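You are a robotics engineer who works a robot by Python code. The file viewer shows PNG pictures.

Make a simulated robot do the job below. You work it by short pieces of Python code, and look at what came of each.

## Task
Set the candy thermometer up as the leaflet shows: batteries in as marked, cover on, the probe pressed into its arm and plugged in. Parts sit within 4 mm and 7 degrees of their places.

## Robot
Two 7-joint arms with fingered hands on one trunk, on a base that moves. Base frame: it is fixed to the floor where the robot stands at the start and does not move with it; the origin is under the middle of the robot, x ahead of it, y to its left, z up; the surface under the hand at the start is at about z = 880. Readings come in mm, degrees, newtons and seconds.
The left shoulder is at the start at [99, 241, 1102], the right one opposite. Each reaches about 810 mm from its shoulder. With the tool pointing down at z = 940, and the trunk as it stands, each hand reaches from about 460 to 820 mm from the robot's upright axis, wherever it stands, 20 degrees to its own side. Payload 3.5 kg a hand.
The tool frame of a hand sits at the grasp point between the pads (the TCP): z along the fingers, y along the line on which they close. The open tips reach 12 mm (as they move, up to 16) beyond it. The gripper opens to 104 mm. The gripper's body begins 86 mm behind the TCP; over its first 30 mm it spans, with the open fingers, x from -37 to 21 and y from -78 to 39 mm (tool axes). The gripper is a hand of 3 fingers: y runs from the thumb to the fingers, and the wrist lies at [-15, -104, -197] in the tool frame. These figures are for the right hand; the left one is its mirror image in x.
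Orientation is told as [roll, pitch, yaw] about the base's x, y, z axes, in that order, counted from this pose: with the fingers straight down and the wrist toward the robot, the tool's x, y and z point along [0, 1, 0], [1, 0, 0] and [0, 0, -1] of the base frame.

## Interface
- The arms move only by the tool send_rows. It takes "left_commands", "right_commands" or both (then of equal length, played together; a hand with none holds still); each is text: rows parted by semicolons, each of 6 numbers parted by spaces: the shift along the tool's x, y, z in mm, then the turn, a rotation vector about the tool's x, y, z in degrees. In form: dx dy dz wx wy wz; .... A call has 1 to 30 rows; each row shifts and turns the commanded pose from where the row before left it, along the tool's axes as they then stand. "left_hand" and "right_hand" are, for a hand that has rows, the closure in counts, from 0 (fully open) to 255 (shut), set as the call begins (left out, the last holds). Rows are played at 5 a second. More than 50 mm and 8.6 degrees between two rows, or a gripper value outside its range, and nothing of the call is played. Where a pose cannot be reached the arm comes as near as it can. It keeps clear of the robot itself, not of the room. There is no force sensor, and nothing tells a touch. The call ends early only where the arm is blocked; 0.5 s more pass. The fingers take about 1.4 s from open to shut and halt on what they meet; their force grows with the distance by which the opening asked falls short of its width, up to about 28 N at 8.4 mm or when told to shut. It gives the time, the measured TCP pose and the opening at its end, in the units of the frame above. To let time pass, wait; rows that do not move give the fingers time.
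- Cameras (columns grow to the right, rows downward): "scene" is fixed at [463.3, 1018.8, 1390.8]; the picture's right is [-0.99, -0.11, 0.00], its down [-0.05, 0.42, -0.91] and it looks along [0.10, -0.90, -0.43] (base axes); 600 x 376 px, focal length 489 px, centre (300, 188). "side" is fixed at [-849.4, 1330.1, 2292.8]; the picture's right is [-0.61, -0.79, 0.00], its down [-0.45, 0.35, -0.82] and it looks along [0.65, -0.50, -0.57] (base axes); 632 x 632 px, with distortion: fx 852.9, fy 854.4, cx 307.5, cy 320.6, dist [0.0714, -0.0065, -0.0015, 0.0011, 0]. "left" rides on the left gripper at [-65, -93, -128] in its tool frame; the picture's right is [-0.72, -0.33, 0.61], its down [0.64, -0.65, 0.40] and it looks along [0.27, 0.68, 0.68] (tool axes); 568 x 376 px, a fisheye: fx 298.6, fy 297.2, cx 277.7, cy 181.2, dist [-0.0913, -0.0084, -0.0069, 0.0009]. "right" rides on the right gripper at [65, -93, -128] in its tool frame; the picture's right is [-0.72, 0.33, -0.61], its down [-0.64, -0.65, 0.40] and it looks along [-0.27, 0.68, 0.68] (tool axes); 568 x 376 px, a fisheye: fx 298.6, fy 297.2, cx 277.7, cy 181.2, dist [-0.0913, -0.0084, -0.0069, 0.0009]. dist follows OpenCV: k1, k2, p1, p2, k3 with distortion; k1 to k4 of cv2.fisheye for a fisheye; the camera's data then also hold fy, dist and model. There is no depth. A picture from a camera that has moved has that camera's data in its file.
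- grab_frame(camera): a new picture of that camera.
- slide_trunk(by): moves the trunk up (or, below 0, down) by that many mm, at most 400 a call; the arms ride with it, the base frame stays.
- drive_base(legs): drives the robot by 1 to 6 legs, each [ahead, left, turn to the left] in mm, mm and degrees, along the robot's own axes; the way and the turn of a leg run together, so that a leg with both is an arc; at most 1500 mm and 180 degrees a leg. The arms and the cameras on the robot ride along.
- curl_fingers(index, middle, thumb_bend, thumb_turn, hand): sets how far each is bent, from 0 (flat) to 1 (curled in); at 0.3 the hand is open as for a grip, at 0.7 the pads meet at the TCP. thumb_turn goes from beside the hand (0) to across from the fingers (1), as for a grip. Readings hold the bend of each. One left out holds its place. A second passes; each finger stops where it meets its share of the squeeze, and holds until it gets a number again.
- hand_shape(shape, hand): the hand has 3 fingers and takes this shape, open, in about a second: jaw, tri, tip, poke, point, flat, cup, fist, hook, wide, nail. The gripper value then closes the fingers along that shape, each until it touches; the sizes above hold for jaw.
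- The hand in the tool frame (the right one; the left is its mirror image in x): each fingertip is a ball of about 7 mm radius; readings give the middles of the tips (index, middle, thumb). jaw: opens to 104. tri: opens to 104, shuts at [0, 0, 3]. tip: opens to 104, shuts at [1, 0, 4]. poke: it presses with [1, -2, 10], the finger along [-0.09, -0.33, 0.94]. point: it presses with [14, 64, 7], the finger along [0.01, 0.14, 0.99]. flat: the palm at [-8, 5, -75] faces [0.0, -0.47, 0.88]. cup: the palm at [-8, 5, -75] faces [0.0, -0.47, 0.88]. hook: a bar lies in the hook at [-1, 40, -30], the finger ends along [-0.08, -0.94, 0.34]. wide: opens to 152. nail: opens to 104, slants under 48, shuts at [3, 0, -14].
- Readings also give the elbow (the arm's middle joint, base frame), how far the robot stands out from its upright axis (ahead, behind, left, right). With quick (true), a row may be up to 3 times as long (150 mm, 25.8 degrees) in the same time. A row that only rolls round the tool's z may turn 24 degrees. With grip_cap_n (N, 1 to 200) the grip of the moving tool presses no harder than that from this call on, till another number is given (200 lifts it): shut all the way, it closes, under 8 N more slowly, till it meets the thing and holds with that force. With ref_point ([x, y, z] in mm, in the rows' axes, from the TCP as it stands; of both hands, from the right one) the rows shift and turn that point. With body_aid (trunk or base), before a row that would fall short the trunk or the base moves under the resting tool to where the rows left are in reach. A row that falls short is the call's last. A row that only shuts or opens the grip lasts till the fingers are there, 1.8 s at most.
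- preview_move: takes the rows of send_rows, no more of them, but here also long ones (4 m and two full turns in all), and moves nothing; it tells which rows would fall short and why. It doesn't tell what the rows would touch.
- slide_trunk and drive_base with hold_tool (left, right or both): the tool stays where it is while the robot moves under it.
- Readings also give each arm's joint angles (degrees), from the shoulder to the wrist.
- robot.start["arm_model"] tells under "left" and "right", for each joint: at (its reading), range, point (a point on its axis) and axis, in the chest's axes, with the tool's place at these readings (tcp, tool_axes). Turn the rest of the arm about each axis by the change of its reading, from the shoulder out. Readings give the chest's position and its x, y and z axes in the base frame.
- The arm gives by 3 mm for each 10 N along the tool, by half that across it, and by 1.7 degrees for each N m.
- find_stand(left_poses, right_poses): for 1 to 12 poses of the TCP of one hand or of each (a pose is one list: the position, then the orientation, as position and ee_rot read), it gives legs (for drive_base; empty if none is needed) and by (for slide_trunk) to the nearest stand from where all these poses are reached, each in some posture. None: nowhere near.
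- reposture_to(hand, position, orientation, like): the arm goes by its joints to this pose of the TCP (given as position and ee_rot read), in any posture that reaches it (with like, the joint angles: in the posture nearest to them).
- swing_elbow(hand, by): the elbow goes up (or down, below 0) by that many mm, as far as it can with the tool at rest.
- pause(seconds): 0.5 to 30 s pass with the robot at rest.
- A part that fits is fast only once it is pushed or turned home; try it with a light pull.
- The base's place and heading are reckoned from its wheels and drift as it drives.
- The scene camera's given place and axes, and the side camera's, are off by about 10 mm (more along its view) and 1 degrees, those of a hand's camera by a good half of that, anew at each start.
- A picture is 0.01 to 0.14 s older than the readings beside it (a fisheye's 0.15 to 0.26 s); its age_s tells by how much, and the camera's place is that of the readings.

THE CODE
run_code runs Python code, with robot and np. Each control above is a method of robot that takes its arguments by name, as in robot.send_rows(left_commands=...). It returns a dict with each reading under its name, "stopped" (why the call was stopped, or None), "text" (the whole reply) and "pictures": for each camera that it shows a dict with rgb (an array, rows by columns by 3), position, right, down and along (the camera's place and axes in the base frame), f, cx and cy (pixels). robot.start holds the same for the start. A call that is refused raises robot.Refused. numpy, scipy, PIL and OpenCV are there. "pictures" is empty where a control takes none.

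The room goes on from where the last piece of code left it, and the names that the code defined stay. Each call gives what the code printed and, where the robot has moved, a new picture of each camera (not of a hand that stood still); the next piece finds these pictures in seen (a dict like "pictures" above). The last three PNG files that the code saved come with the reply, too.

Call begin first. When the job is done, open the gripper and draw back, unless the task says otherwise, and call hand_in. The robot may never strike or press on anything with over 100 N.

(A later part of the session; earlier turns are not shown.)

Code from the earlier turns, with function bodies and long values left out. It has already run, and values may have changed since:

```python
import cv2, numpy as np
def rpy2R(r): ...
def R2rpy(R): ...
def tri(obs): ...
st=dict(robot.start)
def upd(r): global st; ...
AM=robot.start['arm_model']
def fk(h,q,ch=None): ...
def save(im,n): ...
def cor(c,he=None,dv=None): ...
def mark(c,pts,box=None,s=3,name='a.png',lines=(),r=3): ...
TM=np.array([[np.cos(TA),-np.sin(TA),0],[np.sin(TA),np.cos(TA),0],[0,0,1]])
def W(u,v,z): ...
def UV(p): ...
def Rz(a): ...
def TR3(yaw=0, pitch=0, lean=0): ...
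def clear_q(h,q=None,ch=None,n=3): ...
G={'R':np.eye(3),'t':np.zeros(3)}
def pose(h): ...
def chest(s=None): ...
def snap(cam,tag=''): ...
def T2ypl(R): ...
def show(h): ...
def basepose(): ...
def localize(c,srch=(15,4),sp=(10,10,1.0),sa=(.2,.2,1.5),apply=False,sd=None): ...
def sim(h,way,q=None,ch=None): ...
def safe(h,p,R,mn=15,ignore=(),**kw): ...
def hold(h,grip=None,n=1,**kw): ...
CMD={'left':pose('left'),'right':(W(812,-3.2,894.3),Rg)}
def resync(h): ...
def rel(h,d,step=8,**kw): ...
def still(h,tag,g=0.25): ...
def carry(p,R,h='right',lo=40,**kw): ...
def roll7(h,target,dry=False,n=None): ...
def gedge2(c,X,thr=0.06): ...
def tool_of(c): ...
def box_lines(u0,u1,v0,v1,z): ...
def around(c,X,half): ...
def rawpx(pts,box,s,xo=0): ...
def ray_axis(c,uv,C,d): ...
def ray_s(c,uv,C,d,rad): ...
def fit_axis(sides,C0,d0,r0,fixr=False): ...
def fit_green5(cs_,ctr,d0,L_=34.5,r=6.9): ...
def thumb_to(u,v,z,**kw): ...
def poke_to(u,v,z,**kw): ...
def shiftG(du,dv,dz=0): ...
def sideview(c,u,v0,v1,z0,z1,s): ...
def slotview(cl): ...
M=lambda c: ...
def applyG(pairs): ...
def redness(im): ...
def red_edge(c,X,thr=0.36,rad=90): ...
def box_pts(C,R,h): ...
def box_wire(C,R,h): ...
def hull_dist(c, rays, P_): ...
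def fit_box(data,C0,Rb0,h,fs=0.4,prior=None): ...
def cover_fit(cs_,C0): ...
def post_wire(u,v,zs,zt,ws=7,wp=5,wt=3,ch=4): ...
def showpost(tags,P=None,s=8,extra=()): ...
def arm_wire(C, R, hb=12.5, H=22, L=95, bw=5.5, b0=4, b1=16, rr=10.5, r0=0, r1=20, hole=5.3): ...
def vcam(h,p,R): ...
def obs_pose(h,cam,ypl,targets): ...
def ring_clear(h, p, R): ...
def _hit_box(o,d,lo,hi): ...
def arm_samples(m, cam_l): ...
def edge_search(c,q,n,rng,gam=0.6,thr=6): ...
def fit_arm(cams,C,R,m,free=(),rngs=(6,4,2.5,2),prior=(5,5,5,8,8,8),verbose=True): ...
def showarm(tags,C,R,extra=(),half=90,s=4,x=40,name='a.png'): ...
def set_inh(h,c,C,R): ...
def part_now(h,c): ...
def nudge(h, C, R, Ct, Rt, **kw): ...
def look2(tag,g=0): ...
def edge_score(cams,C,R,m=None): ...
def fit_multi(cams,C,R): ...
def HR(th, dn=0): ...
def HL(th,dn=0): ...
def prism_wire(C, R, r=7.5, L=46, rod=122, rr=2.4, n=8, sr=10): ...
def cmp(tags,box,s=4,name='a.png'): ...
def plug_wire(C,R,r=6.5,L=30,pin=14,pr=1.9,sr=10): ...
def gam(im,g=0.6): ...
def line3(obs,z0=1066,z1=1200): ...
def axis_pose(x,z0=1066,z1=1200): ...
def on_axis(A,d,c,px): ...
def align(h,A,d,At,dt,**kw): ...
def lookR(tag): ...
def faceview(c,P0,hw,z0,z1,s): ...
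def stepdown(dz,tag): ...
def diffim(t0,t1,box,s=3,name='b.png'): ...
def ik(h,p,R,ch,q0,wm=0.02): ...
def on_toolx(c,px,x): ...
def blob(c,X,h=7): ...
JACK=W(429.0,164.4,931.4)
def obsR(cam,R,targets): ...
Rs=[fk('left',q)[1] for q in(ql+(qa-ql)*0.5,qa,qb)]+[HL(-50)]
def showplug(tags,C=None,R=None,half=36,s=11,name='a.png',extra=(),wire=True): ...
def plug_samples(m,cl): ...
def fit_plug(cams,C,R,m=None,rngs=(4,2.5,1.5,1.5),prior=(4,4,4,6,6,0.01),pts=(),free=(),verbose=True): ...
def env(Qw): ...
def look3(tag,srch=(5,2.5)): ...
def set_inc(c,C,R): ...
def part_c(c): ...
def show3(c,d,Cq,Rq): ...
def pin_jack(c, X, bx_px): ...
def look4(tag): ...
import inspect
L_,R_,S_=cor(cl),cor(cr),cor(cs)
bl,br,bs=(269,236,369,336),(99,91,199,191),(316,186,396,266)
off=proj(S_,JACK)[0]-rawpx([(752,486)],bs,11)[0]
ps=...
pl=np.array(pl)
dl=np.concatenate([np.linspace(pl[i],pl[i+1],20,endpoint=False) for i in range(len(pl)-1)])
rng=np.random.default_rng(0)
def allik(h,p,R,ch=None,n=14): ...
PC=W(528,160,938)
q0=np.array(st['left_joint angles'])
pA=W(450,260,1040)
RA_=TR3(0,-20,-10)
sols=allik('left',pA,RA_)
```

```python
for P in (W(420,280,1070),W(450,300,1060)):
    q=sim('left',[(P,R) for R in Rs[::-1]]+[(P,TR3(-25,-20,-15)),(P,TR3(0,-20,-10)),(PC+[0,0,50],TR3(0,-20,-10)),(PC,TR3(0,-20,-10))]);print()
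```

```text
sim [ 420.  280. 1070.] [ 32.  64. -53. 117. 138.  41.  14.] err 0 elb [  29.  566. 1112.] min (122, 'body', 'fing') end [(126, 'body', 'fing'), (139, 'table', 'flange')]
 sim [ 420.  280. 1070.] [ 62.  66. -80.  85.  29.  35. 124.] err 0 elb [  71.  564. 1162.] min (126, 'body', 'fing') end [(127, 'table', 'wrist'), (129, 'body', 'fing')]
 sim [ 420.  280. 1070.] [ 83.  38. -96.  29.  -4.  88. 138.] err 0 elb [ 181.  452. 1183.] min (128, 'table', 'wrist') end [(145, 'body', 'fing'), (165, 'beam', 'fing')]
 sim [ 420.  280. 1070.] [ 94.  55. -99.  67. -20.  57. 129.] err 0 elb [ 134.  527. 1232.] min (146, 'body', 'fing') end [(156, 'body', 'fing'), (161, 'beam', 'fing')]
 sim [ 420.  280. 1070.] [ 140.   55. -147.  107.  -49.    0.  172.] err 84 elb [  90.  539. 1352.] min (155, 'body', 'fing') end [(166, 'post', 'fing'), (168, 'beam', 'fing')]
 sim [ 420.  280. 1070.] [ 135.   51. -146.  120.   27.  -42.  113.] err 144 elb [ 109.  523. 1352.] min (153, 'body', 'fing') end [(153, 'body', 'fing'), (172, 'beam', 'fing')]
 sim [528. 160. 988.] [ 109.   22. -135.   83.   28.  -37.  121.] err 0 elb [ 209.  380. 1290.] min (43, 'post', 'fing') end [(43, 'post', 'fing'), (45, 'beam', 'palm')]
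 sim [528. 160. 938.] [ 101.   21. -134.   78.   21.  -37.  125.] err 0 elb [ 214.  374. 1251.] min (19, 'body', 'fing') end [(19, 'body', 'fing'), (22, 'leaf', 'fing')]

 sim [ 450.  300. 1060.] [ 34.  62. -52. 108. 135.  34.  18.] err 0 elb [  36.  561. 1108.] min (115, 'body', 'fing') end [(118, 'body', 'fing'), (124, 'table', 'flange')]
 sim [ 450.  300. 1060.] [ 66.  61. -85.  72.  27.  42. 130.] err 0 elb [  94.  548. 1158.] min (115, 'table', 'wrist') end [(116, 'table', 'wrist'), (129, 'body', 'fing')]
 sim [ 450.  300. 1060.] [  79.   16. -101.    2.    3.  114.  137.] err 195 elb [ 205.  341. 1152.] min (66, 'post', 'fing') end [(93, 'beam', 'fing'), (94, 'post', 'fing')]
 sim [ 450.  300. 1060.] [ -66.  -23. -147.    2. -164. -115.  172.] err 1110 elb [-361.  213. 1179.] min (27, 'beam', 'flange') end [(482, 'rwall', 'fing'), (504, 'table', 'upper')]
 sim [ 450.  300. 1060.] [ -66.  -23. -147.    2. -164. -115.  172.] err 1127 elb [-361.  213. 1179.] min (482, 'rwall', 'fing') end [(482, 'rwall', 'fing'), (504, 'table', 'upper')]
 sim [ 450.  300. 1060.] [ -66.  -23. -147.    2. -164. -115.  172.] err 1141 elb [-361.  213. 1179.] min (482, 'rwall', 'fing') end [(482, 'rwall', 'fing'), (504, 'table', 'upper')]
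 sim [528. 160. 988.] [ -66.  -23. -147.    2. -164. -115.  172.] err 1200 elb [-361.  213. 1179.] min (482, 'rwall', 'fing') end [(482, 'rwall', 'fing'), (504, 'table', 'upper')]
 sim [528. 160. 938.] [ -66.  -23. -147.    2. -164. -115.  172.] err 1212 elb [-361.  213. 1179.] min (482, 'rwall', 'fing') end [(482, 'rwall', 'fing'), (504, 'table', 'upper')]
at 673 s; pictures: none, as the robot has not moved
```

```python
pS=W(390,420,1090);RS_=HL(-15,0)
q0=sim('left',[(pS,RS_)])
pA=W(440,390,1080);RA_=TR3(0,-20,-10)
sols=allik('left',pA,RA_)
for q1,m in sols:
    tr=[q0+(q1-q0)*t for t in np.linspace(0,1,21)]
    print(q1.round(),min(clear_q('left',q,None,1)[0] for q in tr),[UV(fk('left',q)[0]).round().tolist() for q in tr[::4]])
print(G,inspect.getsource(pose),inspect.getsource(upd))
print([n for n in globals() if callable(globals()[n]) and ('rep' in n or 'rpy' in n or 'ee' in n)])
```

```text
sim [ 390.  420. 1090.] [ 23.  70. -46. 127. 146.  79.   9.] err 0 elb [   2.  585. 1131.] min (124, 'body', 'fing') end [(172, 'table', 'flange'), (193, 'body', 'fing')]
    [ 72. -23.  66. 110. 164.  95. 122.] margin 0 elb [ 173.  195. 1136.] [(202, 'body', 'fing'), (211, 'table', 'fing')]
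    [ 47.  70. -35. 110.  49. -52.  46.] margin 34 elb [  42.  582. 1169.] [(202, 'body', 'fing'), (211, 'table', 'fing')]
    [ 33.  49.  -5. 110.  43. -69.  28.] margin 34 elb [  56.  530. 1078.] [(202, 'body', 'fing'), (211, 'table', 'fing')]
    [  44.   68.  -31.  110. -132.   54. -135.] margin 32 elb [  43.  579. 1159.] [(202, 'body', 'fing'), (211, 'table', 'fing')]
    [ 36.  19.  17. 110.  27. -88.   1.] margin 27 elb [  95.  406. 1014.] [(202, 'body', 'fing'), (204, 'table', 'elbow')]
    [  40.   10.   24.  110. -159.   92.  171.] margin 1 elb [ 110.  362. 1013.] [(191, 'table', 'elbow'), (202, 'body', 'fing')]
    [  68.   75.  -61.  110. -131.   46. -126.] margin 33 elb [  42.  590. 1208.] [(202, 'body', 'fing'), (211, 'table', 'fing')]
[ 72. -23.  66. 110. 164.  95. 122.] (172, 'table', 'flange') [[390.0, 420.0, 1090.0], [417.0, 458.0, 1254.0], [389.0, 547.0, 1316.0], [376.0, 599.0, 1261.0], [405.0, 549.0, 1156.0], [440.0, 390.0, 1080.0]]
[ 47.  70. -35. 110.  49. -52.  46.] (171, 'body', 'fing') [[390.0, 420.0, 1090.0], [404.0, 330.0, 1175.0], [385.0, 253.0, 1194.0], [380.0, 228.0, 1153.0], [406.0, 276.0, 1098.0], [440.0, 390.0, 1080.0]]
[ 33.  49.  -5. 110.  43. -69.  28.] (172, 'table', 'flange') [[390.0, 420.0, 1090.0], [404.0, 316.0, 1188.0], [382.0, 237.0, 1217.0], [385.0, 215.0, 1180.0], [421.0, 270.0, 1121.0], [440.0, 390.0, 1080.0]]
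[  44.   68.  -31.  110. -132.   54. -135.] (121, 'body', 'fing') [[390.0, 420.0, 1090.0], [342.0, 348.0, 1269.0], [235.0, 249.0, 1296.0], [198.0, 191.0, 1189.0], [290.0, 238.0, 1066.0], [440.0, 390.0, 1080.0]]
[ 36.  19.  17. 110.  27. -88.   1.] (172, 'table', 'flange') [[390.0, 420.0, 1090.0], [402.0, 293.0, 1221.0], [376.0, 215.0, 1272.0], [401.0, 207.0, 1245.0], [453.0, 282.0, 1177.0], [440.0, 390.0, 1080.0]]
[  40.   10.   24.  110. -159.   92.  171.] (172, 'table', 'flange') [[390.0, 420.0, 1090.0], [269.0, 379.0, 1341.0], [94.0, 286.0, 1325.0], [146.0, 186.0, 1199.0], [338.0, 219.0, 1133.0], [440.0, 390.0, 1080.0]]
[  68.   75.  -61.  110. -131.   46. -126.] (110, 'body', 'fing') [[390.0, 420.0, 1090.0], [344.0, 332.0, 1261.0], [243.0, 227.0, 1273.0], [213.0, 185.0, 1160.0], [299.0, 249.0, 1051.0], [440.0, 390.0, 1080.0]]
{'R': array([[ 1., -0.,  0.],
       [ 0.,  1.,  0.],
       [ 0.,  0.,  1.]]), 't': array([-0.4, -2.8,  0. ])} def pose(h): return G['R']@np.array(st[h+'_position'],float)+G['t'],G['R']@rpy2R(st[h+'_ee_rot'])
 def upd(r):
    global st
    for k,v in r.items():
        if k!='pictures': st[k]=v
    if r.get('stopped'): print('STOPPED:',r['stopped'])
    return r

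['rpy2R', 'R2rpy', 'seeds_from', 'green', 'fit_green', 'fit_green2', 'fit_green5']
at 673 s; pictures: none, as the robot has not moved
```

```python
safe('left',pS,RS_,mn=30,step=30)
def repost(h,p,R,like):
    pp=G['R'].T@(p-G['t']);r=upd(robot.reposture_to(hand=h,position=[float(x) for x in pp],orientation=[float(x) for x in R2rpy(G['R'].T@R)],like=[float(x) for x in like]));resync(h);show(h);return r
print(np.abs(rpy2R(R2rpy(RA_))-RA_).max())
r=repost('left',pA,RA_,[47,70,-35,110,49,-52,46])
sim('left',[(W(505,215,1020),RA_),(PC+[0,0,50],TR3(0,-20,-10)),(PC,TR3(0,-20,-10))])
```

```text
left uvz [ 388.6  421.7 1090.6] ypl [ 74.9  -0.1 -90. ] w 0.2 J [ 23.  70. -46. 127. 146.  78.   9.] elb [   2.  583. 1135.] [(172, 'table', 'flange'), (195, 'body', 'fing'), (298, 'wedge', 'fing')]
1.1102230246251565e-16
left uvz [ 440.1  389.9 1078.6] ypl [ -0.1 -20.   -9.9] w 0.2 J [ 46.  69. -34. 110.  48. -52.  46.] elb [  41.  577. 1168.] [(202, 'body', 'fing'), (211, 'table', 'fing'), (278, 'leaf', 'fing')]
 sim [ 505.  215. 1020.] [ 56.  35. -46.  95.  21. -62.  53.] err 0 elb [ 143.  448. 1093.] min (93, 'beam', 'fing') end [(93, 'beam', 'fing'), (96, 'leaf', 'fing')]
 sim [528. 160. 988.] [ 57.  24. -50.  82.  15. -58.  55.] err 0 elb [ 161.  394. 1083.] min (43, 'post', 'fing') end [(43, 'post', 'fing'), (45, 'beam', 'palm')]
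 sim [528. 160. 938.] [ 54.  23. -51.  77.  10. -52.  57.] err 0 elb [ 150.  388. 1065.] min (19, 'body', 'fing') end [(19, 'body', 'fing'), (22, 'leaf', 'fing')]
at 678 s; pictures: scene, left, side
```

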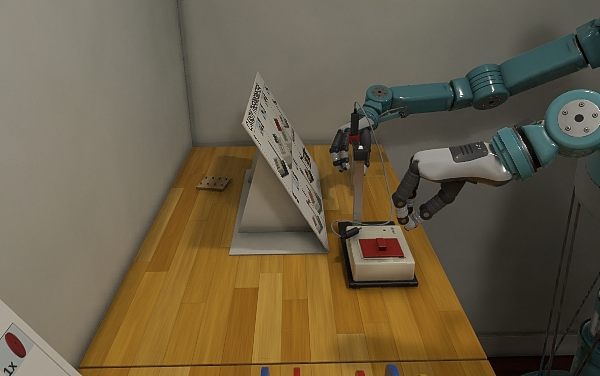

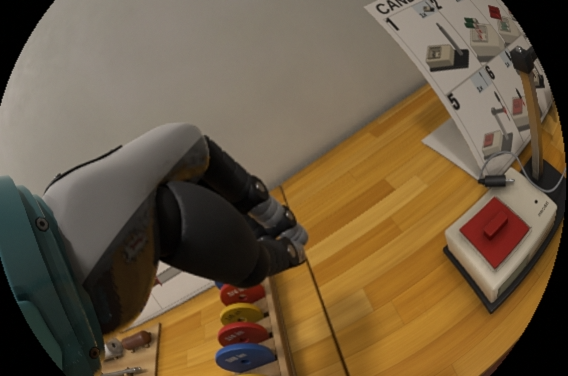

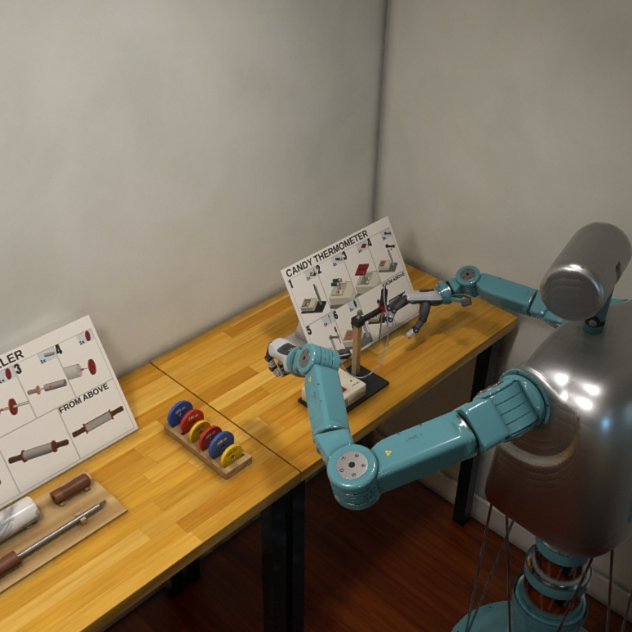

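```python
RP_=TR3(5,-15,-18)
safe('left',W(515,225,1020),RP_,mn=30,step=30,grip=190)
c=still('left','l_p1',0.3);localize(c,srch=(10,3),sp=(5,5,1))
LOOP=[W(*p) for p in[(512,197,938),(518.9,187.9,937.9),(524.1,178,938),(527.5,165.6,937.5),(528.2,153.7,936.6),(525.5,137.7,933),(514.5,132,935.7),(505.4,128.6,933.6),(486.4,135.3,932.5),(466.3,143.1,933.1),(438.8,146.7,933.9)]]
save(gam(mark(cor(c),LOOP,None,2,None)),'a.png')
b=around(cor(c),W(505,165,938),70);print(b);save(gam(mark(cor(c),LOOP,b,7,None)),'b.png')
print(UV(cor(c)['position']),UV(PC+RP_@[-65,-93,-128]))
```

```text
left uvz [ 513.6  225.8 1019.8] ypl [  4.8 -15.  -18. ] w 26.6 J [ 56.  35. -43.  90.  30. -61.  53.] elb [ 144.  449. 1098.] [(97, 'leaf', 'fing'), (105, 'body', 'fing'), (105, 'post', 'cam')]
loc n 28 med 0.13 duvz [ 0.54  1.26 -1.1 ] rot [-0.01 -0.04  0.17]
(334, 209, 474, 349)
[ 389.1  194.1 1143.5] [ 403.9  126.8 1050.9]
at 681 s; pictures: scene, left, side, a.png, b.png
```

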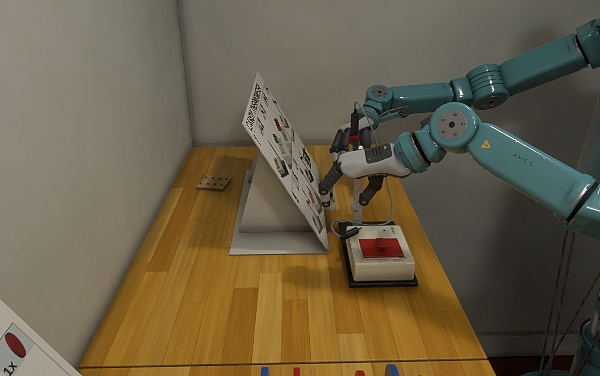

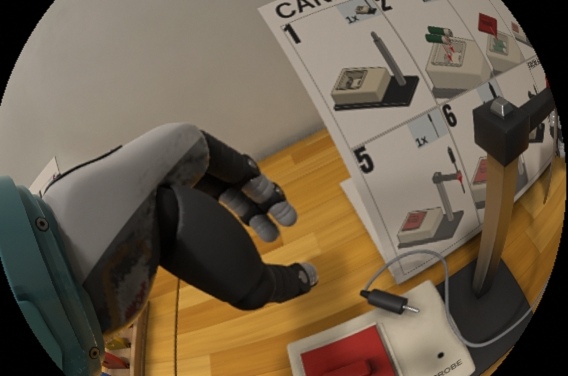

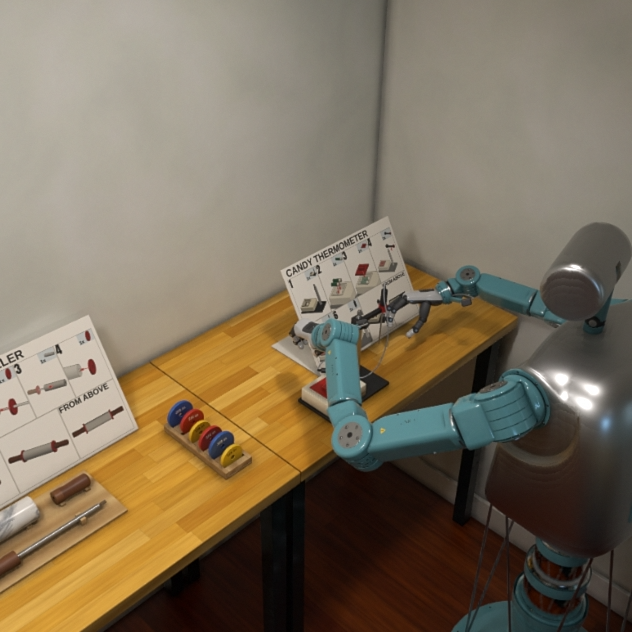

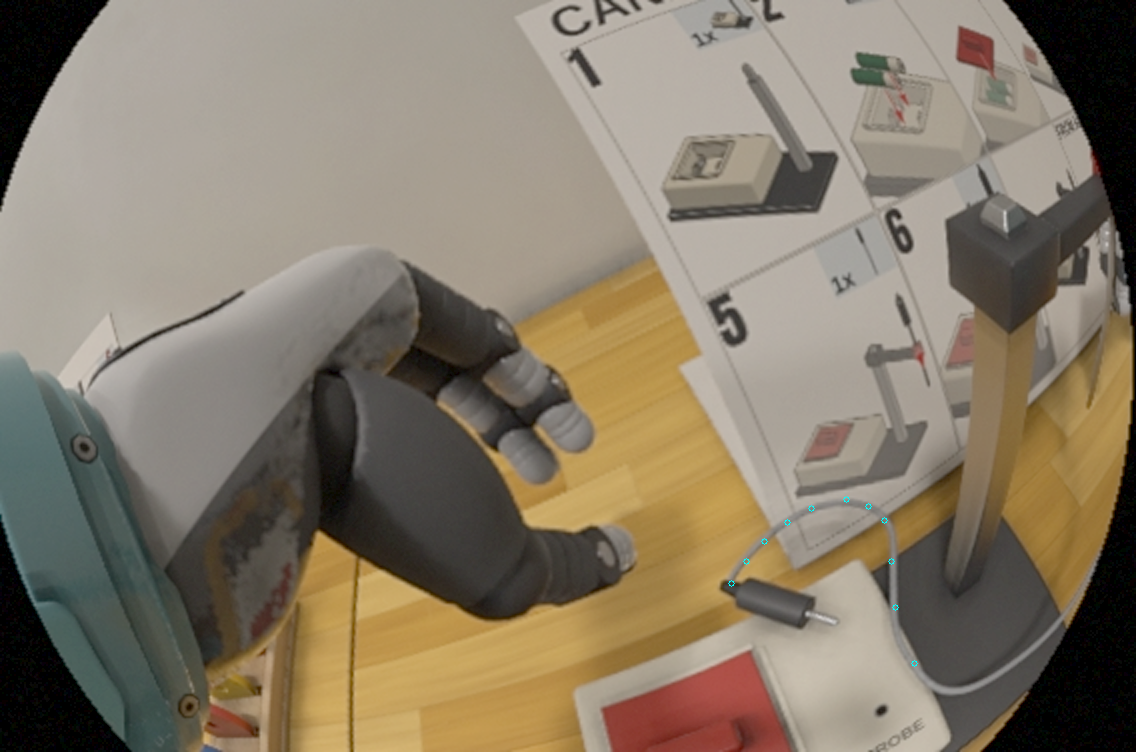

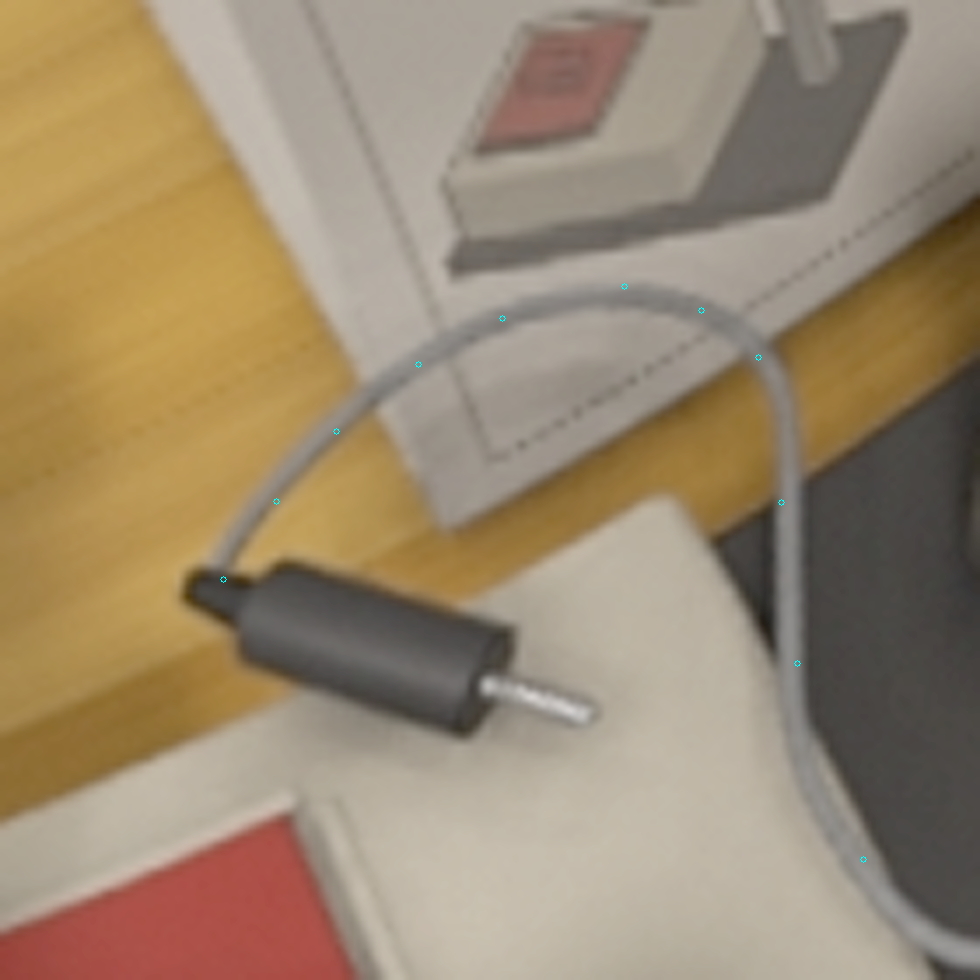

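```python
RP_=TR3(5,-7,-18);PC=W(526.8,160.5,938.5)
sim('left',[(PC+[0,0,22],RP_),(PC,RP_)])
safe('left',PC+TM@[0,8,45],RP_,mn=12,step=20,grip=210)
safe('left',PC+TM@[0,3,20],RP_,mn=12,step=10)
c=still('left','l_p2',0.3);localize(c,srch=(10,3),sp=(5,5,1))
cs=snap('scene','s_p2')
tp,tR=tool_of(c);print(UV(tp),[(tR.T@(x-tp)).round(1).tolist() for x in LOOP[1:6]],st['left_fingertips'])
b=around(cor(c),W(515,165,945),70);save(gam(mark(cor(c),LOOP,b,7,None)),'b.png')
save(gam(mark(cor(cs),[],around(cor(cs),W(505,165,950),45),10,None)),'a.png')
```

```text
sim [526.8 160.5 960.5] [ 59.  22. -47.  73.  28. -59.  53.] err 0 elb [ 168.  383. 1089.] min (23, 'leaf', 'fing') end [(23, 'leaf', 'fing'), (28, 'post', 'cam')]
 sim [526.8 160.5 938.5] [ 58.  21. -47.  71.  27. -56.  53.] err 0 elb [ 164.  381. 1082.] min (13, 'leaf', 'fing') end [(13, 'leaf', 'fing'), (23, 'beam', 'cam')]
left uvz [526.5 167.8 985. ] ypl [  5.1  -6.9 -18.1] w 16.5 J [ 61.  23. -46.  75.  30. -63.  52.] elb [ 168.  387. 1098.] [(37, 'leaf', 'fing'), (43, 'post', 'cam'), (47, 'beam', 'cam')]
left uvz [527.9 163.6 959.6] ypl [  5.1  -6.9 -18.1] w 16.5 J [ 60.  23. -48.  73.  29. -59.  54.] elb [ 168.  388. 1092.] [(21, 'leaf', 'fing'), (27, 'post', 'cam'), (29, 'beam', 'cam')]
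loc n 7 med 0.15 duvz [0.27 1.48 0.43] rot [-0.02 -0.04  0.19]
[528.2 165.  959.9] [[29.0, -9.8, 12.6], [19.3, -5.5, 16.2], [7.5, -3.3, 20.9], [-3.5, -3.8, 25.4], [-17.5, -8.4, 33.2]] [[-6.7, 15.3, 3.9], [10.7, 16.1, 3.8], [-0.2, -17.2, 2.8]]
at 684 s; pictures: scene, left, side, b.png, a.png
```

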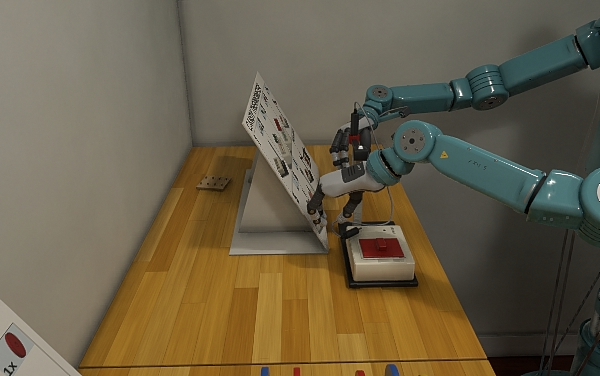

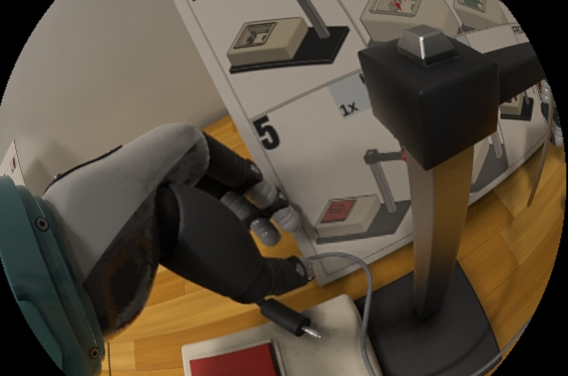

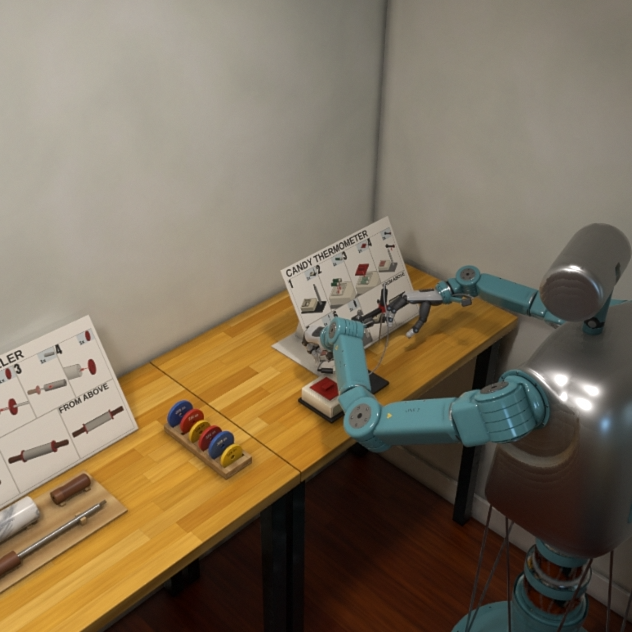

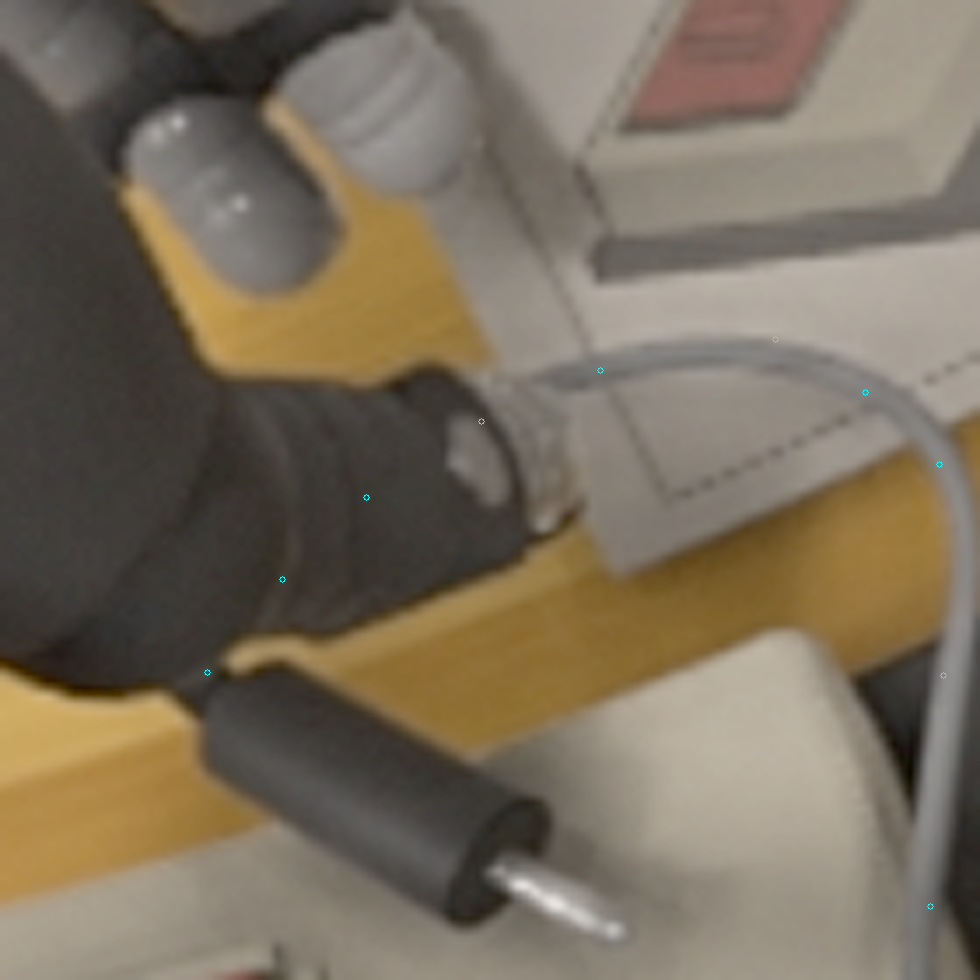

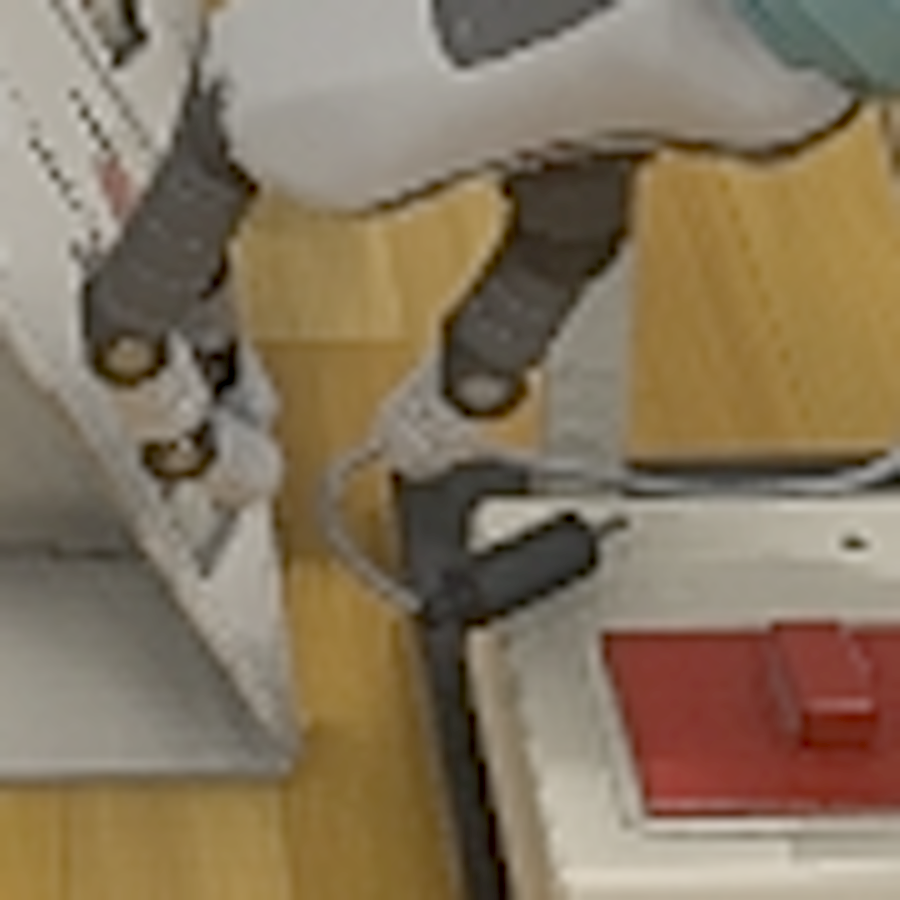

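```python
p=CMD['left'][0]+CMD['left'][1]@np.array([3.5,-2.8,22.0]);print(UV(p))
safe('left',p,CMD['left'][1],mn=8,step=6)
c=still('left','l_p3',0)
hold('left',255,1,grip_cap_n=12)
c2=still('left','l_p4',0);cs=snap('scene','s_p4')
cmp(['l_p3','l_p4'],(240,180,400,340),5,'b.png')
save(gam(mark(cor(cs),[],around(cor(cs),W(505,165,950),45),10,None)),'a.png')
```

```text
[527.6 160.1 936.9]
left uvz [529.1 160.3 938.1] ypl [  5.1  -6.9 -18.1] w 16.5 J [ 58.  22. -48.  70.  28. -56.  54.] elb [ 163.  382. 1082.] [(10, 'leaf', 'fing'), (21, 'beam', 'cam'), (23, 'post', 'cam')]
left w 0.1 [[-6.9, 5.2, 4.4], [11.2, 4.1, 4.9], [0.0, -6.4, 5.3]]
at 688 s; pictures: scene, left, side, b.png, a.png
```

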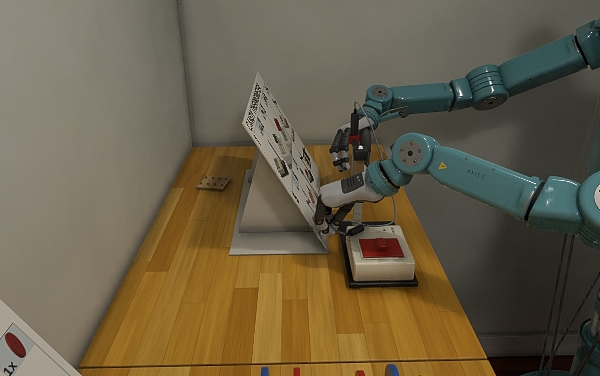

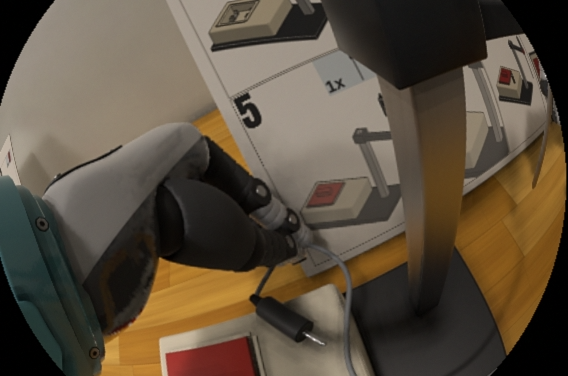

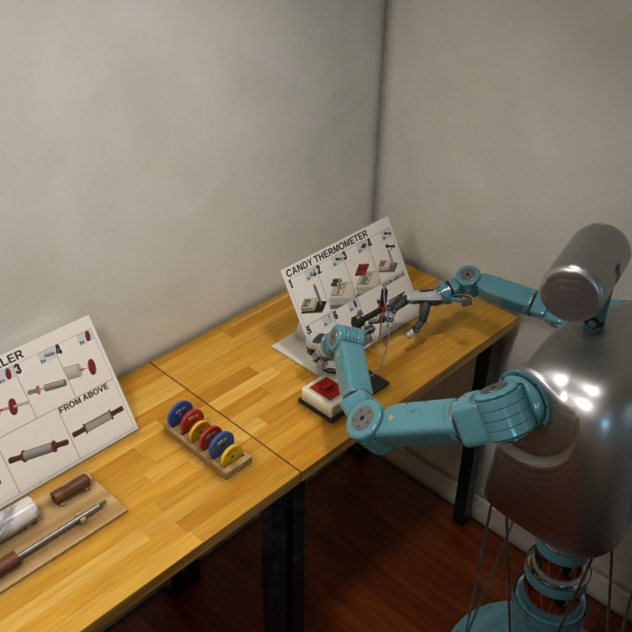

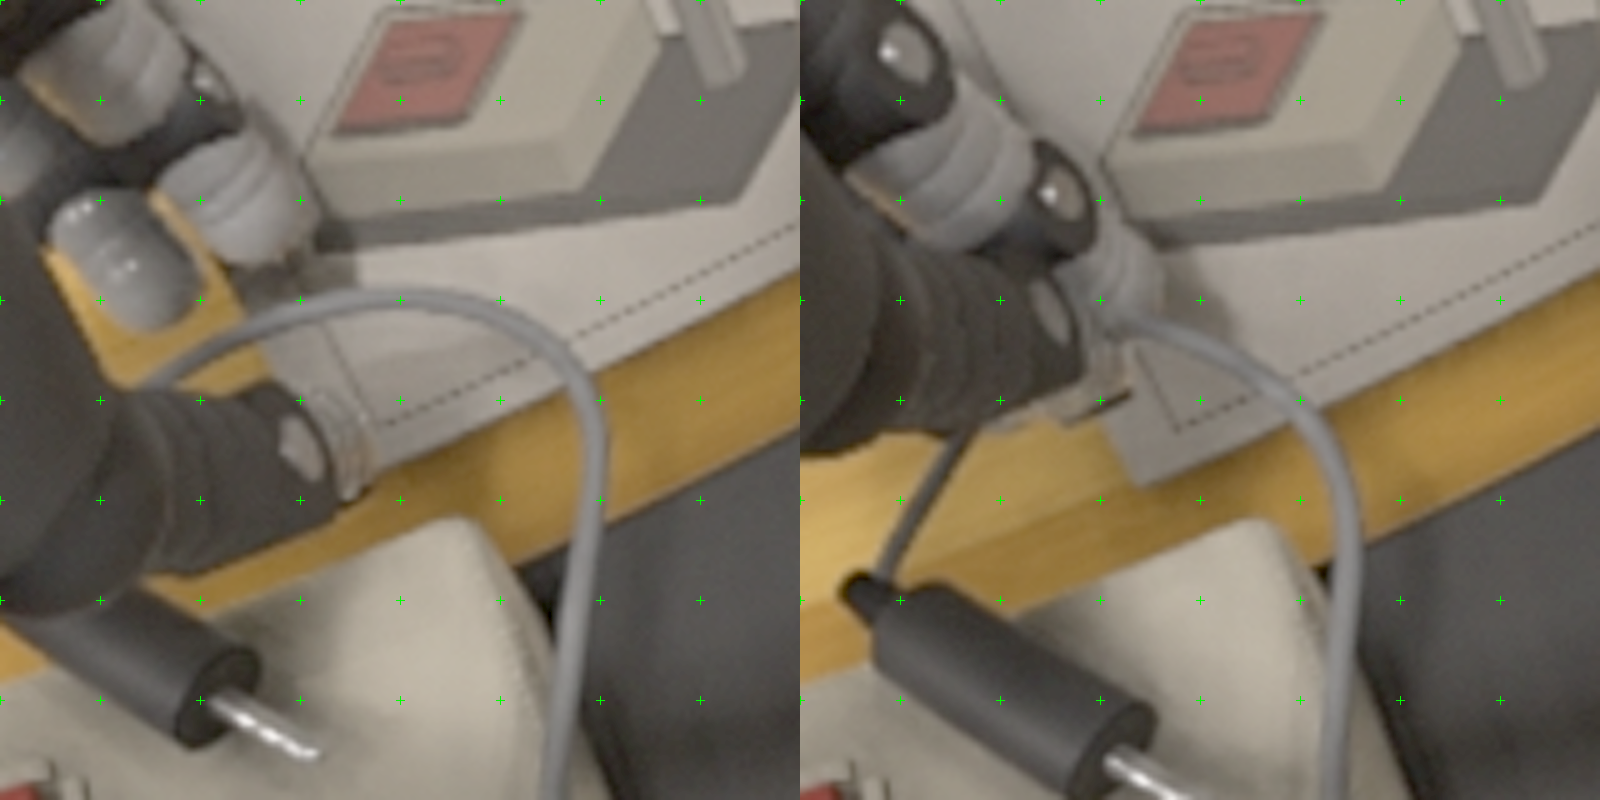

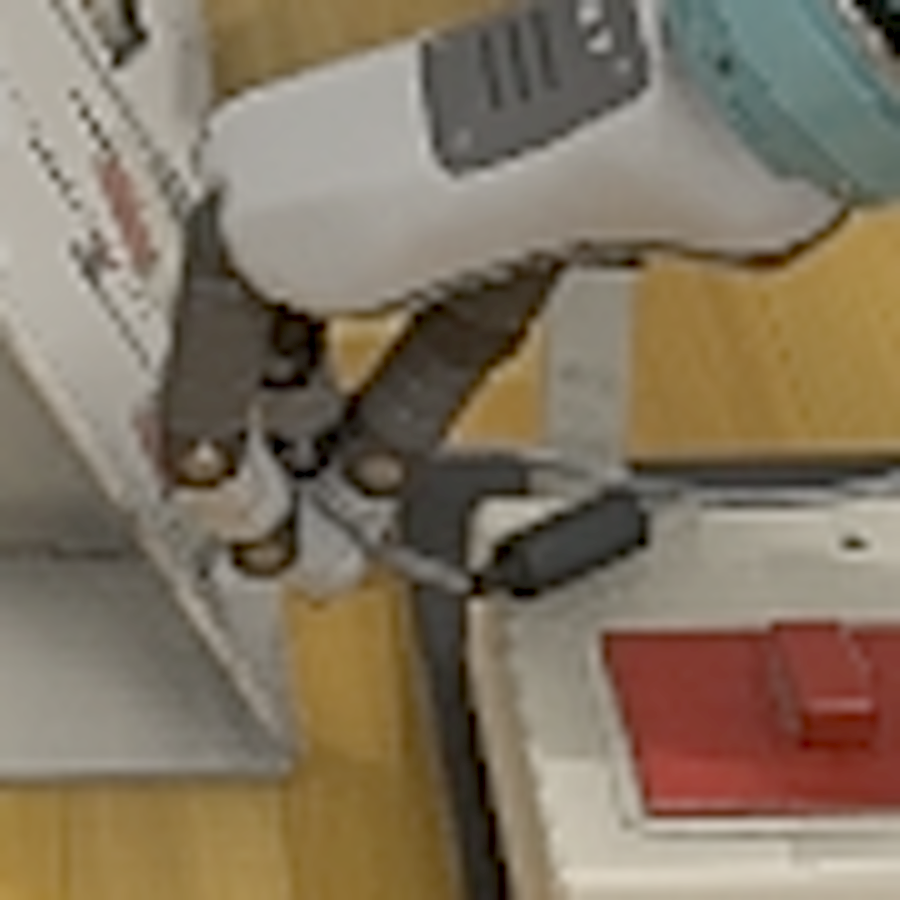

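```python
safe('left',CMD['left'][0]+TM@[-14,8,35],CMD['left'][1],mn=5,step=6)
c=still('left','l_p5',0);cs=snap('scene','s_p5')
cmp(['l_p4','l_p5'],(220,200,400,376),4,'b.png')
save(gam(mark(cor(cs),[],around(cor(cs),W(495,165,960),45),10,None)),'a.png')
```

```text
left uvz [512.8 168.9 972.2] ypl [  5.1  -6.9 -18.1] w 0.1 J [ 59.  25. -47.  79.  29. -63.  55.] elb [ 164.  401. 1087.] [(40, 'leaf', 'fing'), (44, 'post', 'cam'), (47, 'beam', 'cam')]
at 690 s; pictures: scene, left, side, b.png, a.png
```

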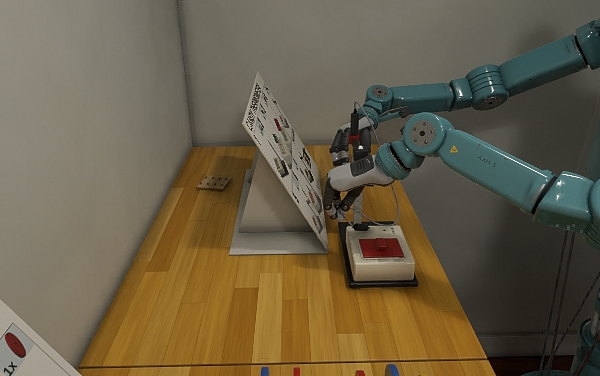

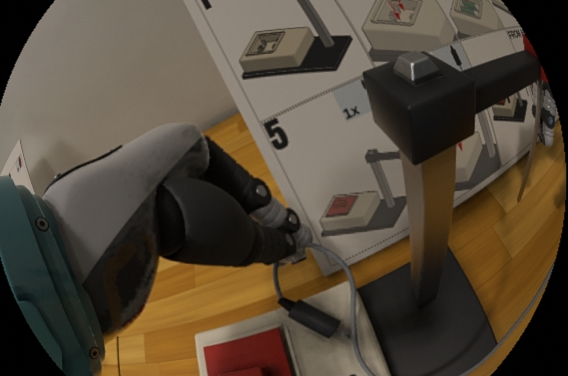

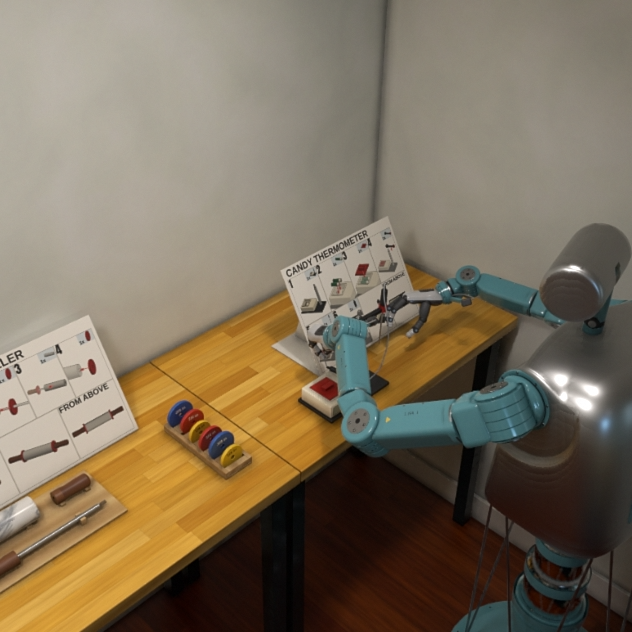

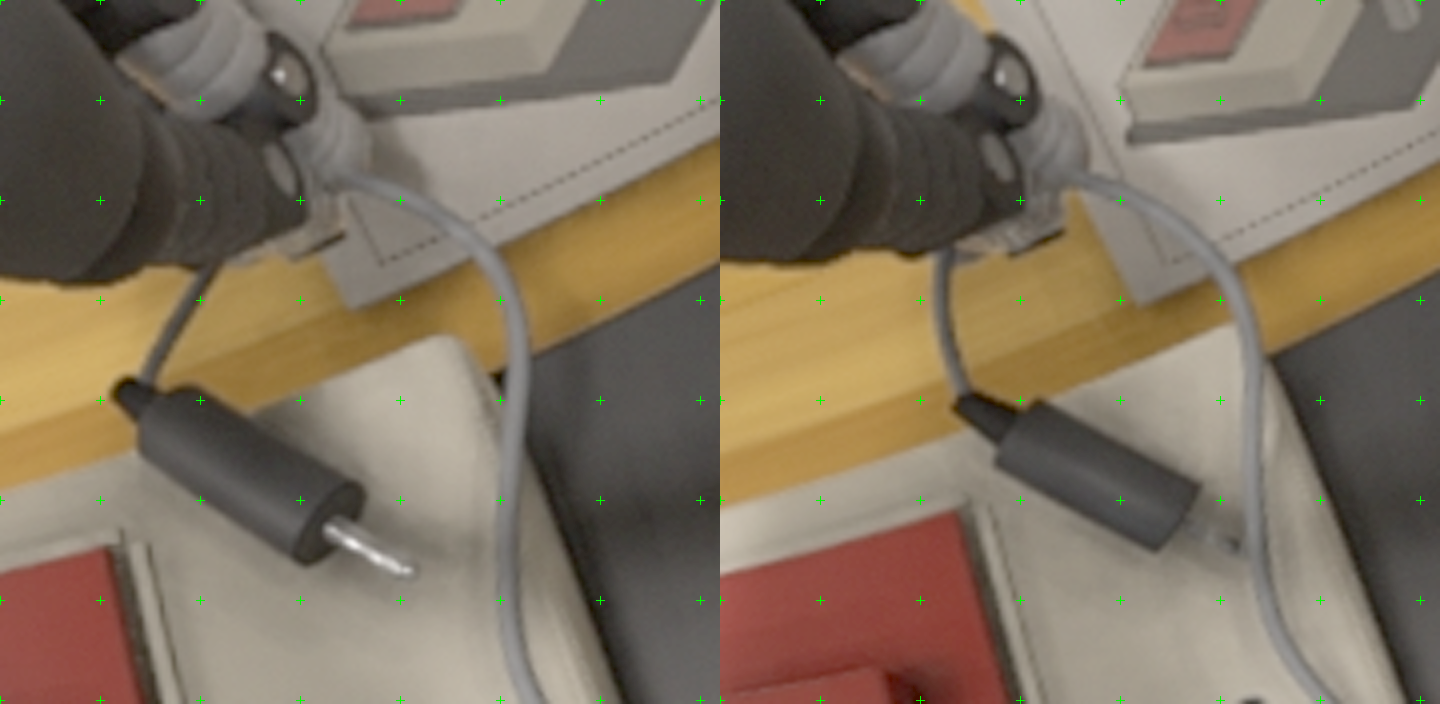

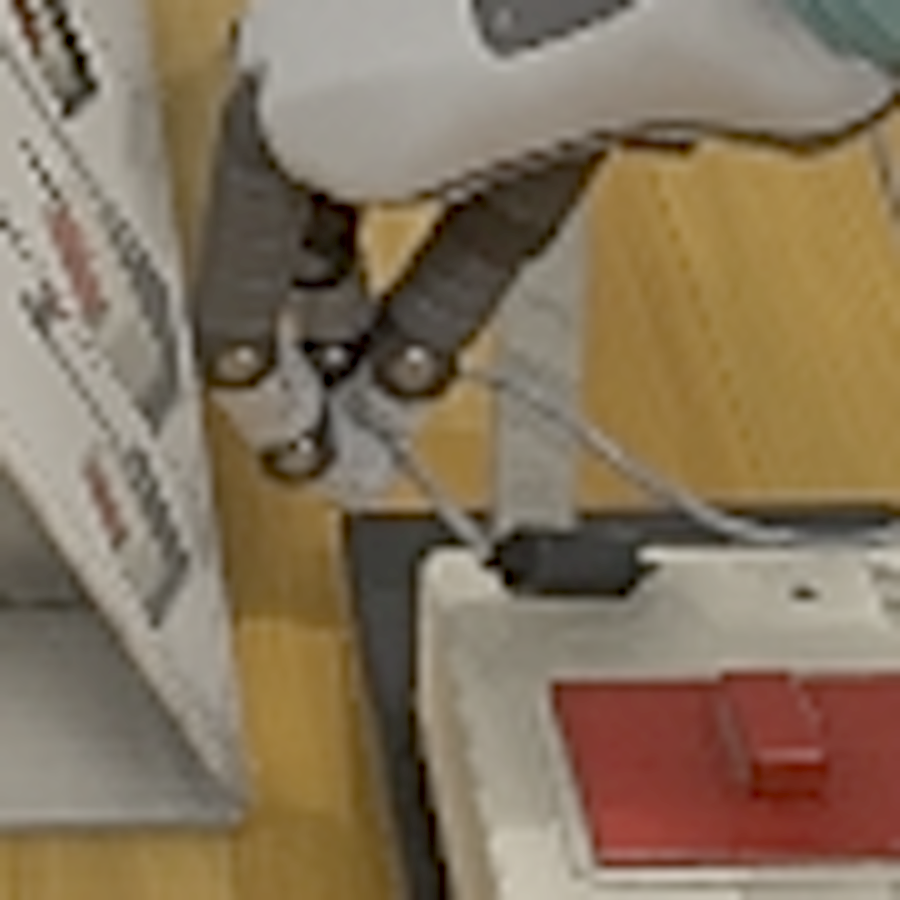

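```python
safe('left',W(485,178,1040),TR3(5,-7,-25),mn=10,step=7)
upd(robot.pause(seconds=1.0))
c=still('left','l_p6',0);cs=snap('scene','s_p6');d=snap('right','r_p6')
save(cv2.resize(gam(c['rgb']),None,fx=2,fy=2,interpolation=cv2.INTER_CUBIC),'b.png')
save(gam(mark(cor(cs),[],around(cor(cs),W(465,175,990),55),8,None)),'a.png')
save(gam(mark(cor(d),[],around(cor(d),W(465,175,990),80),6,None)),'c.png')
```

```text
left uvz [ 485.7  176.4 1040.9] ypl [  5.3  -6.9 -24.9] w 0.1 J [ 59.  32. -42.  93.  37. -69.  58.] elb [ 158.  435. 1097.] [(67, 'beam', 'fing'), (70, 'post', 'fing'), (100, 'leaf', 'fing')]
at 694 s; pictures: scene, left, side, b.png, a.png, c.png
```

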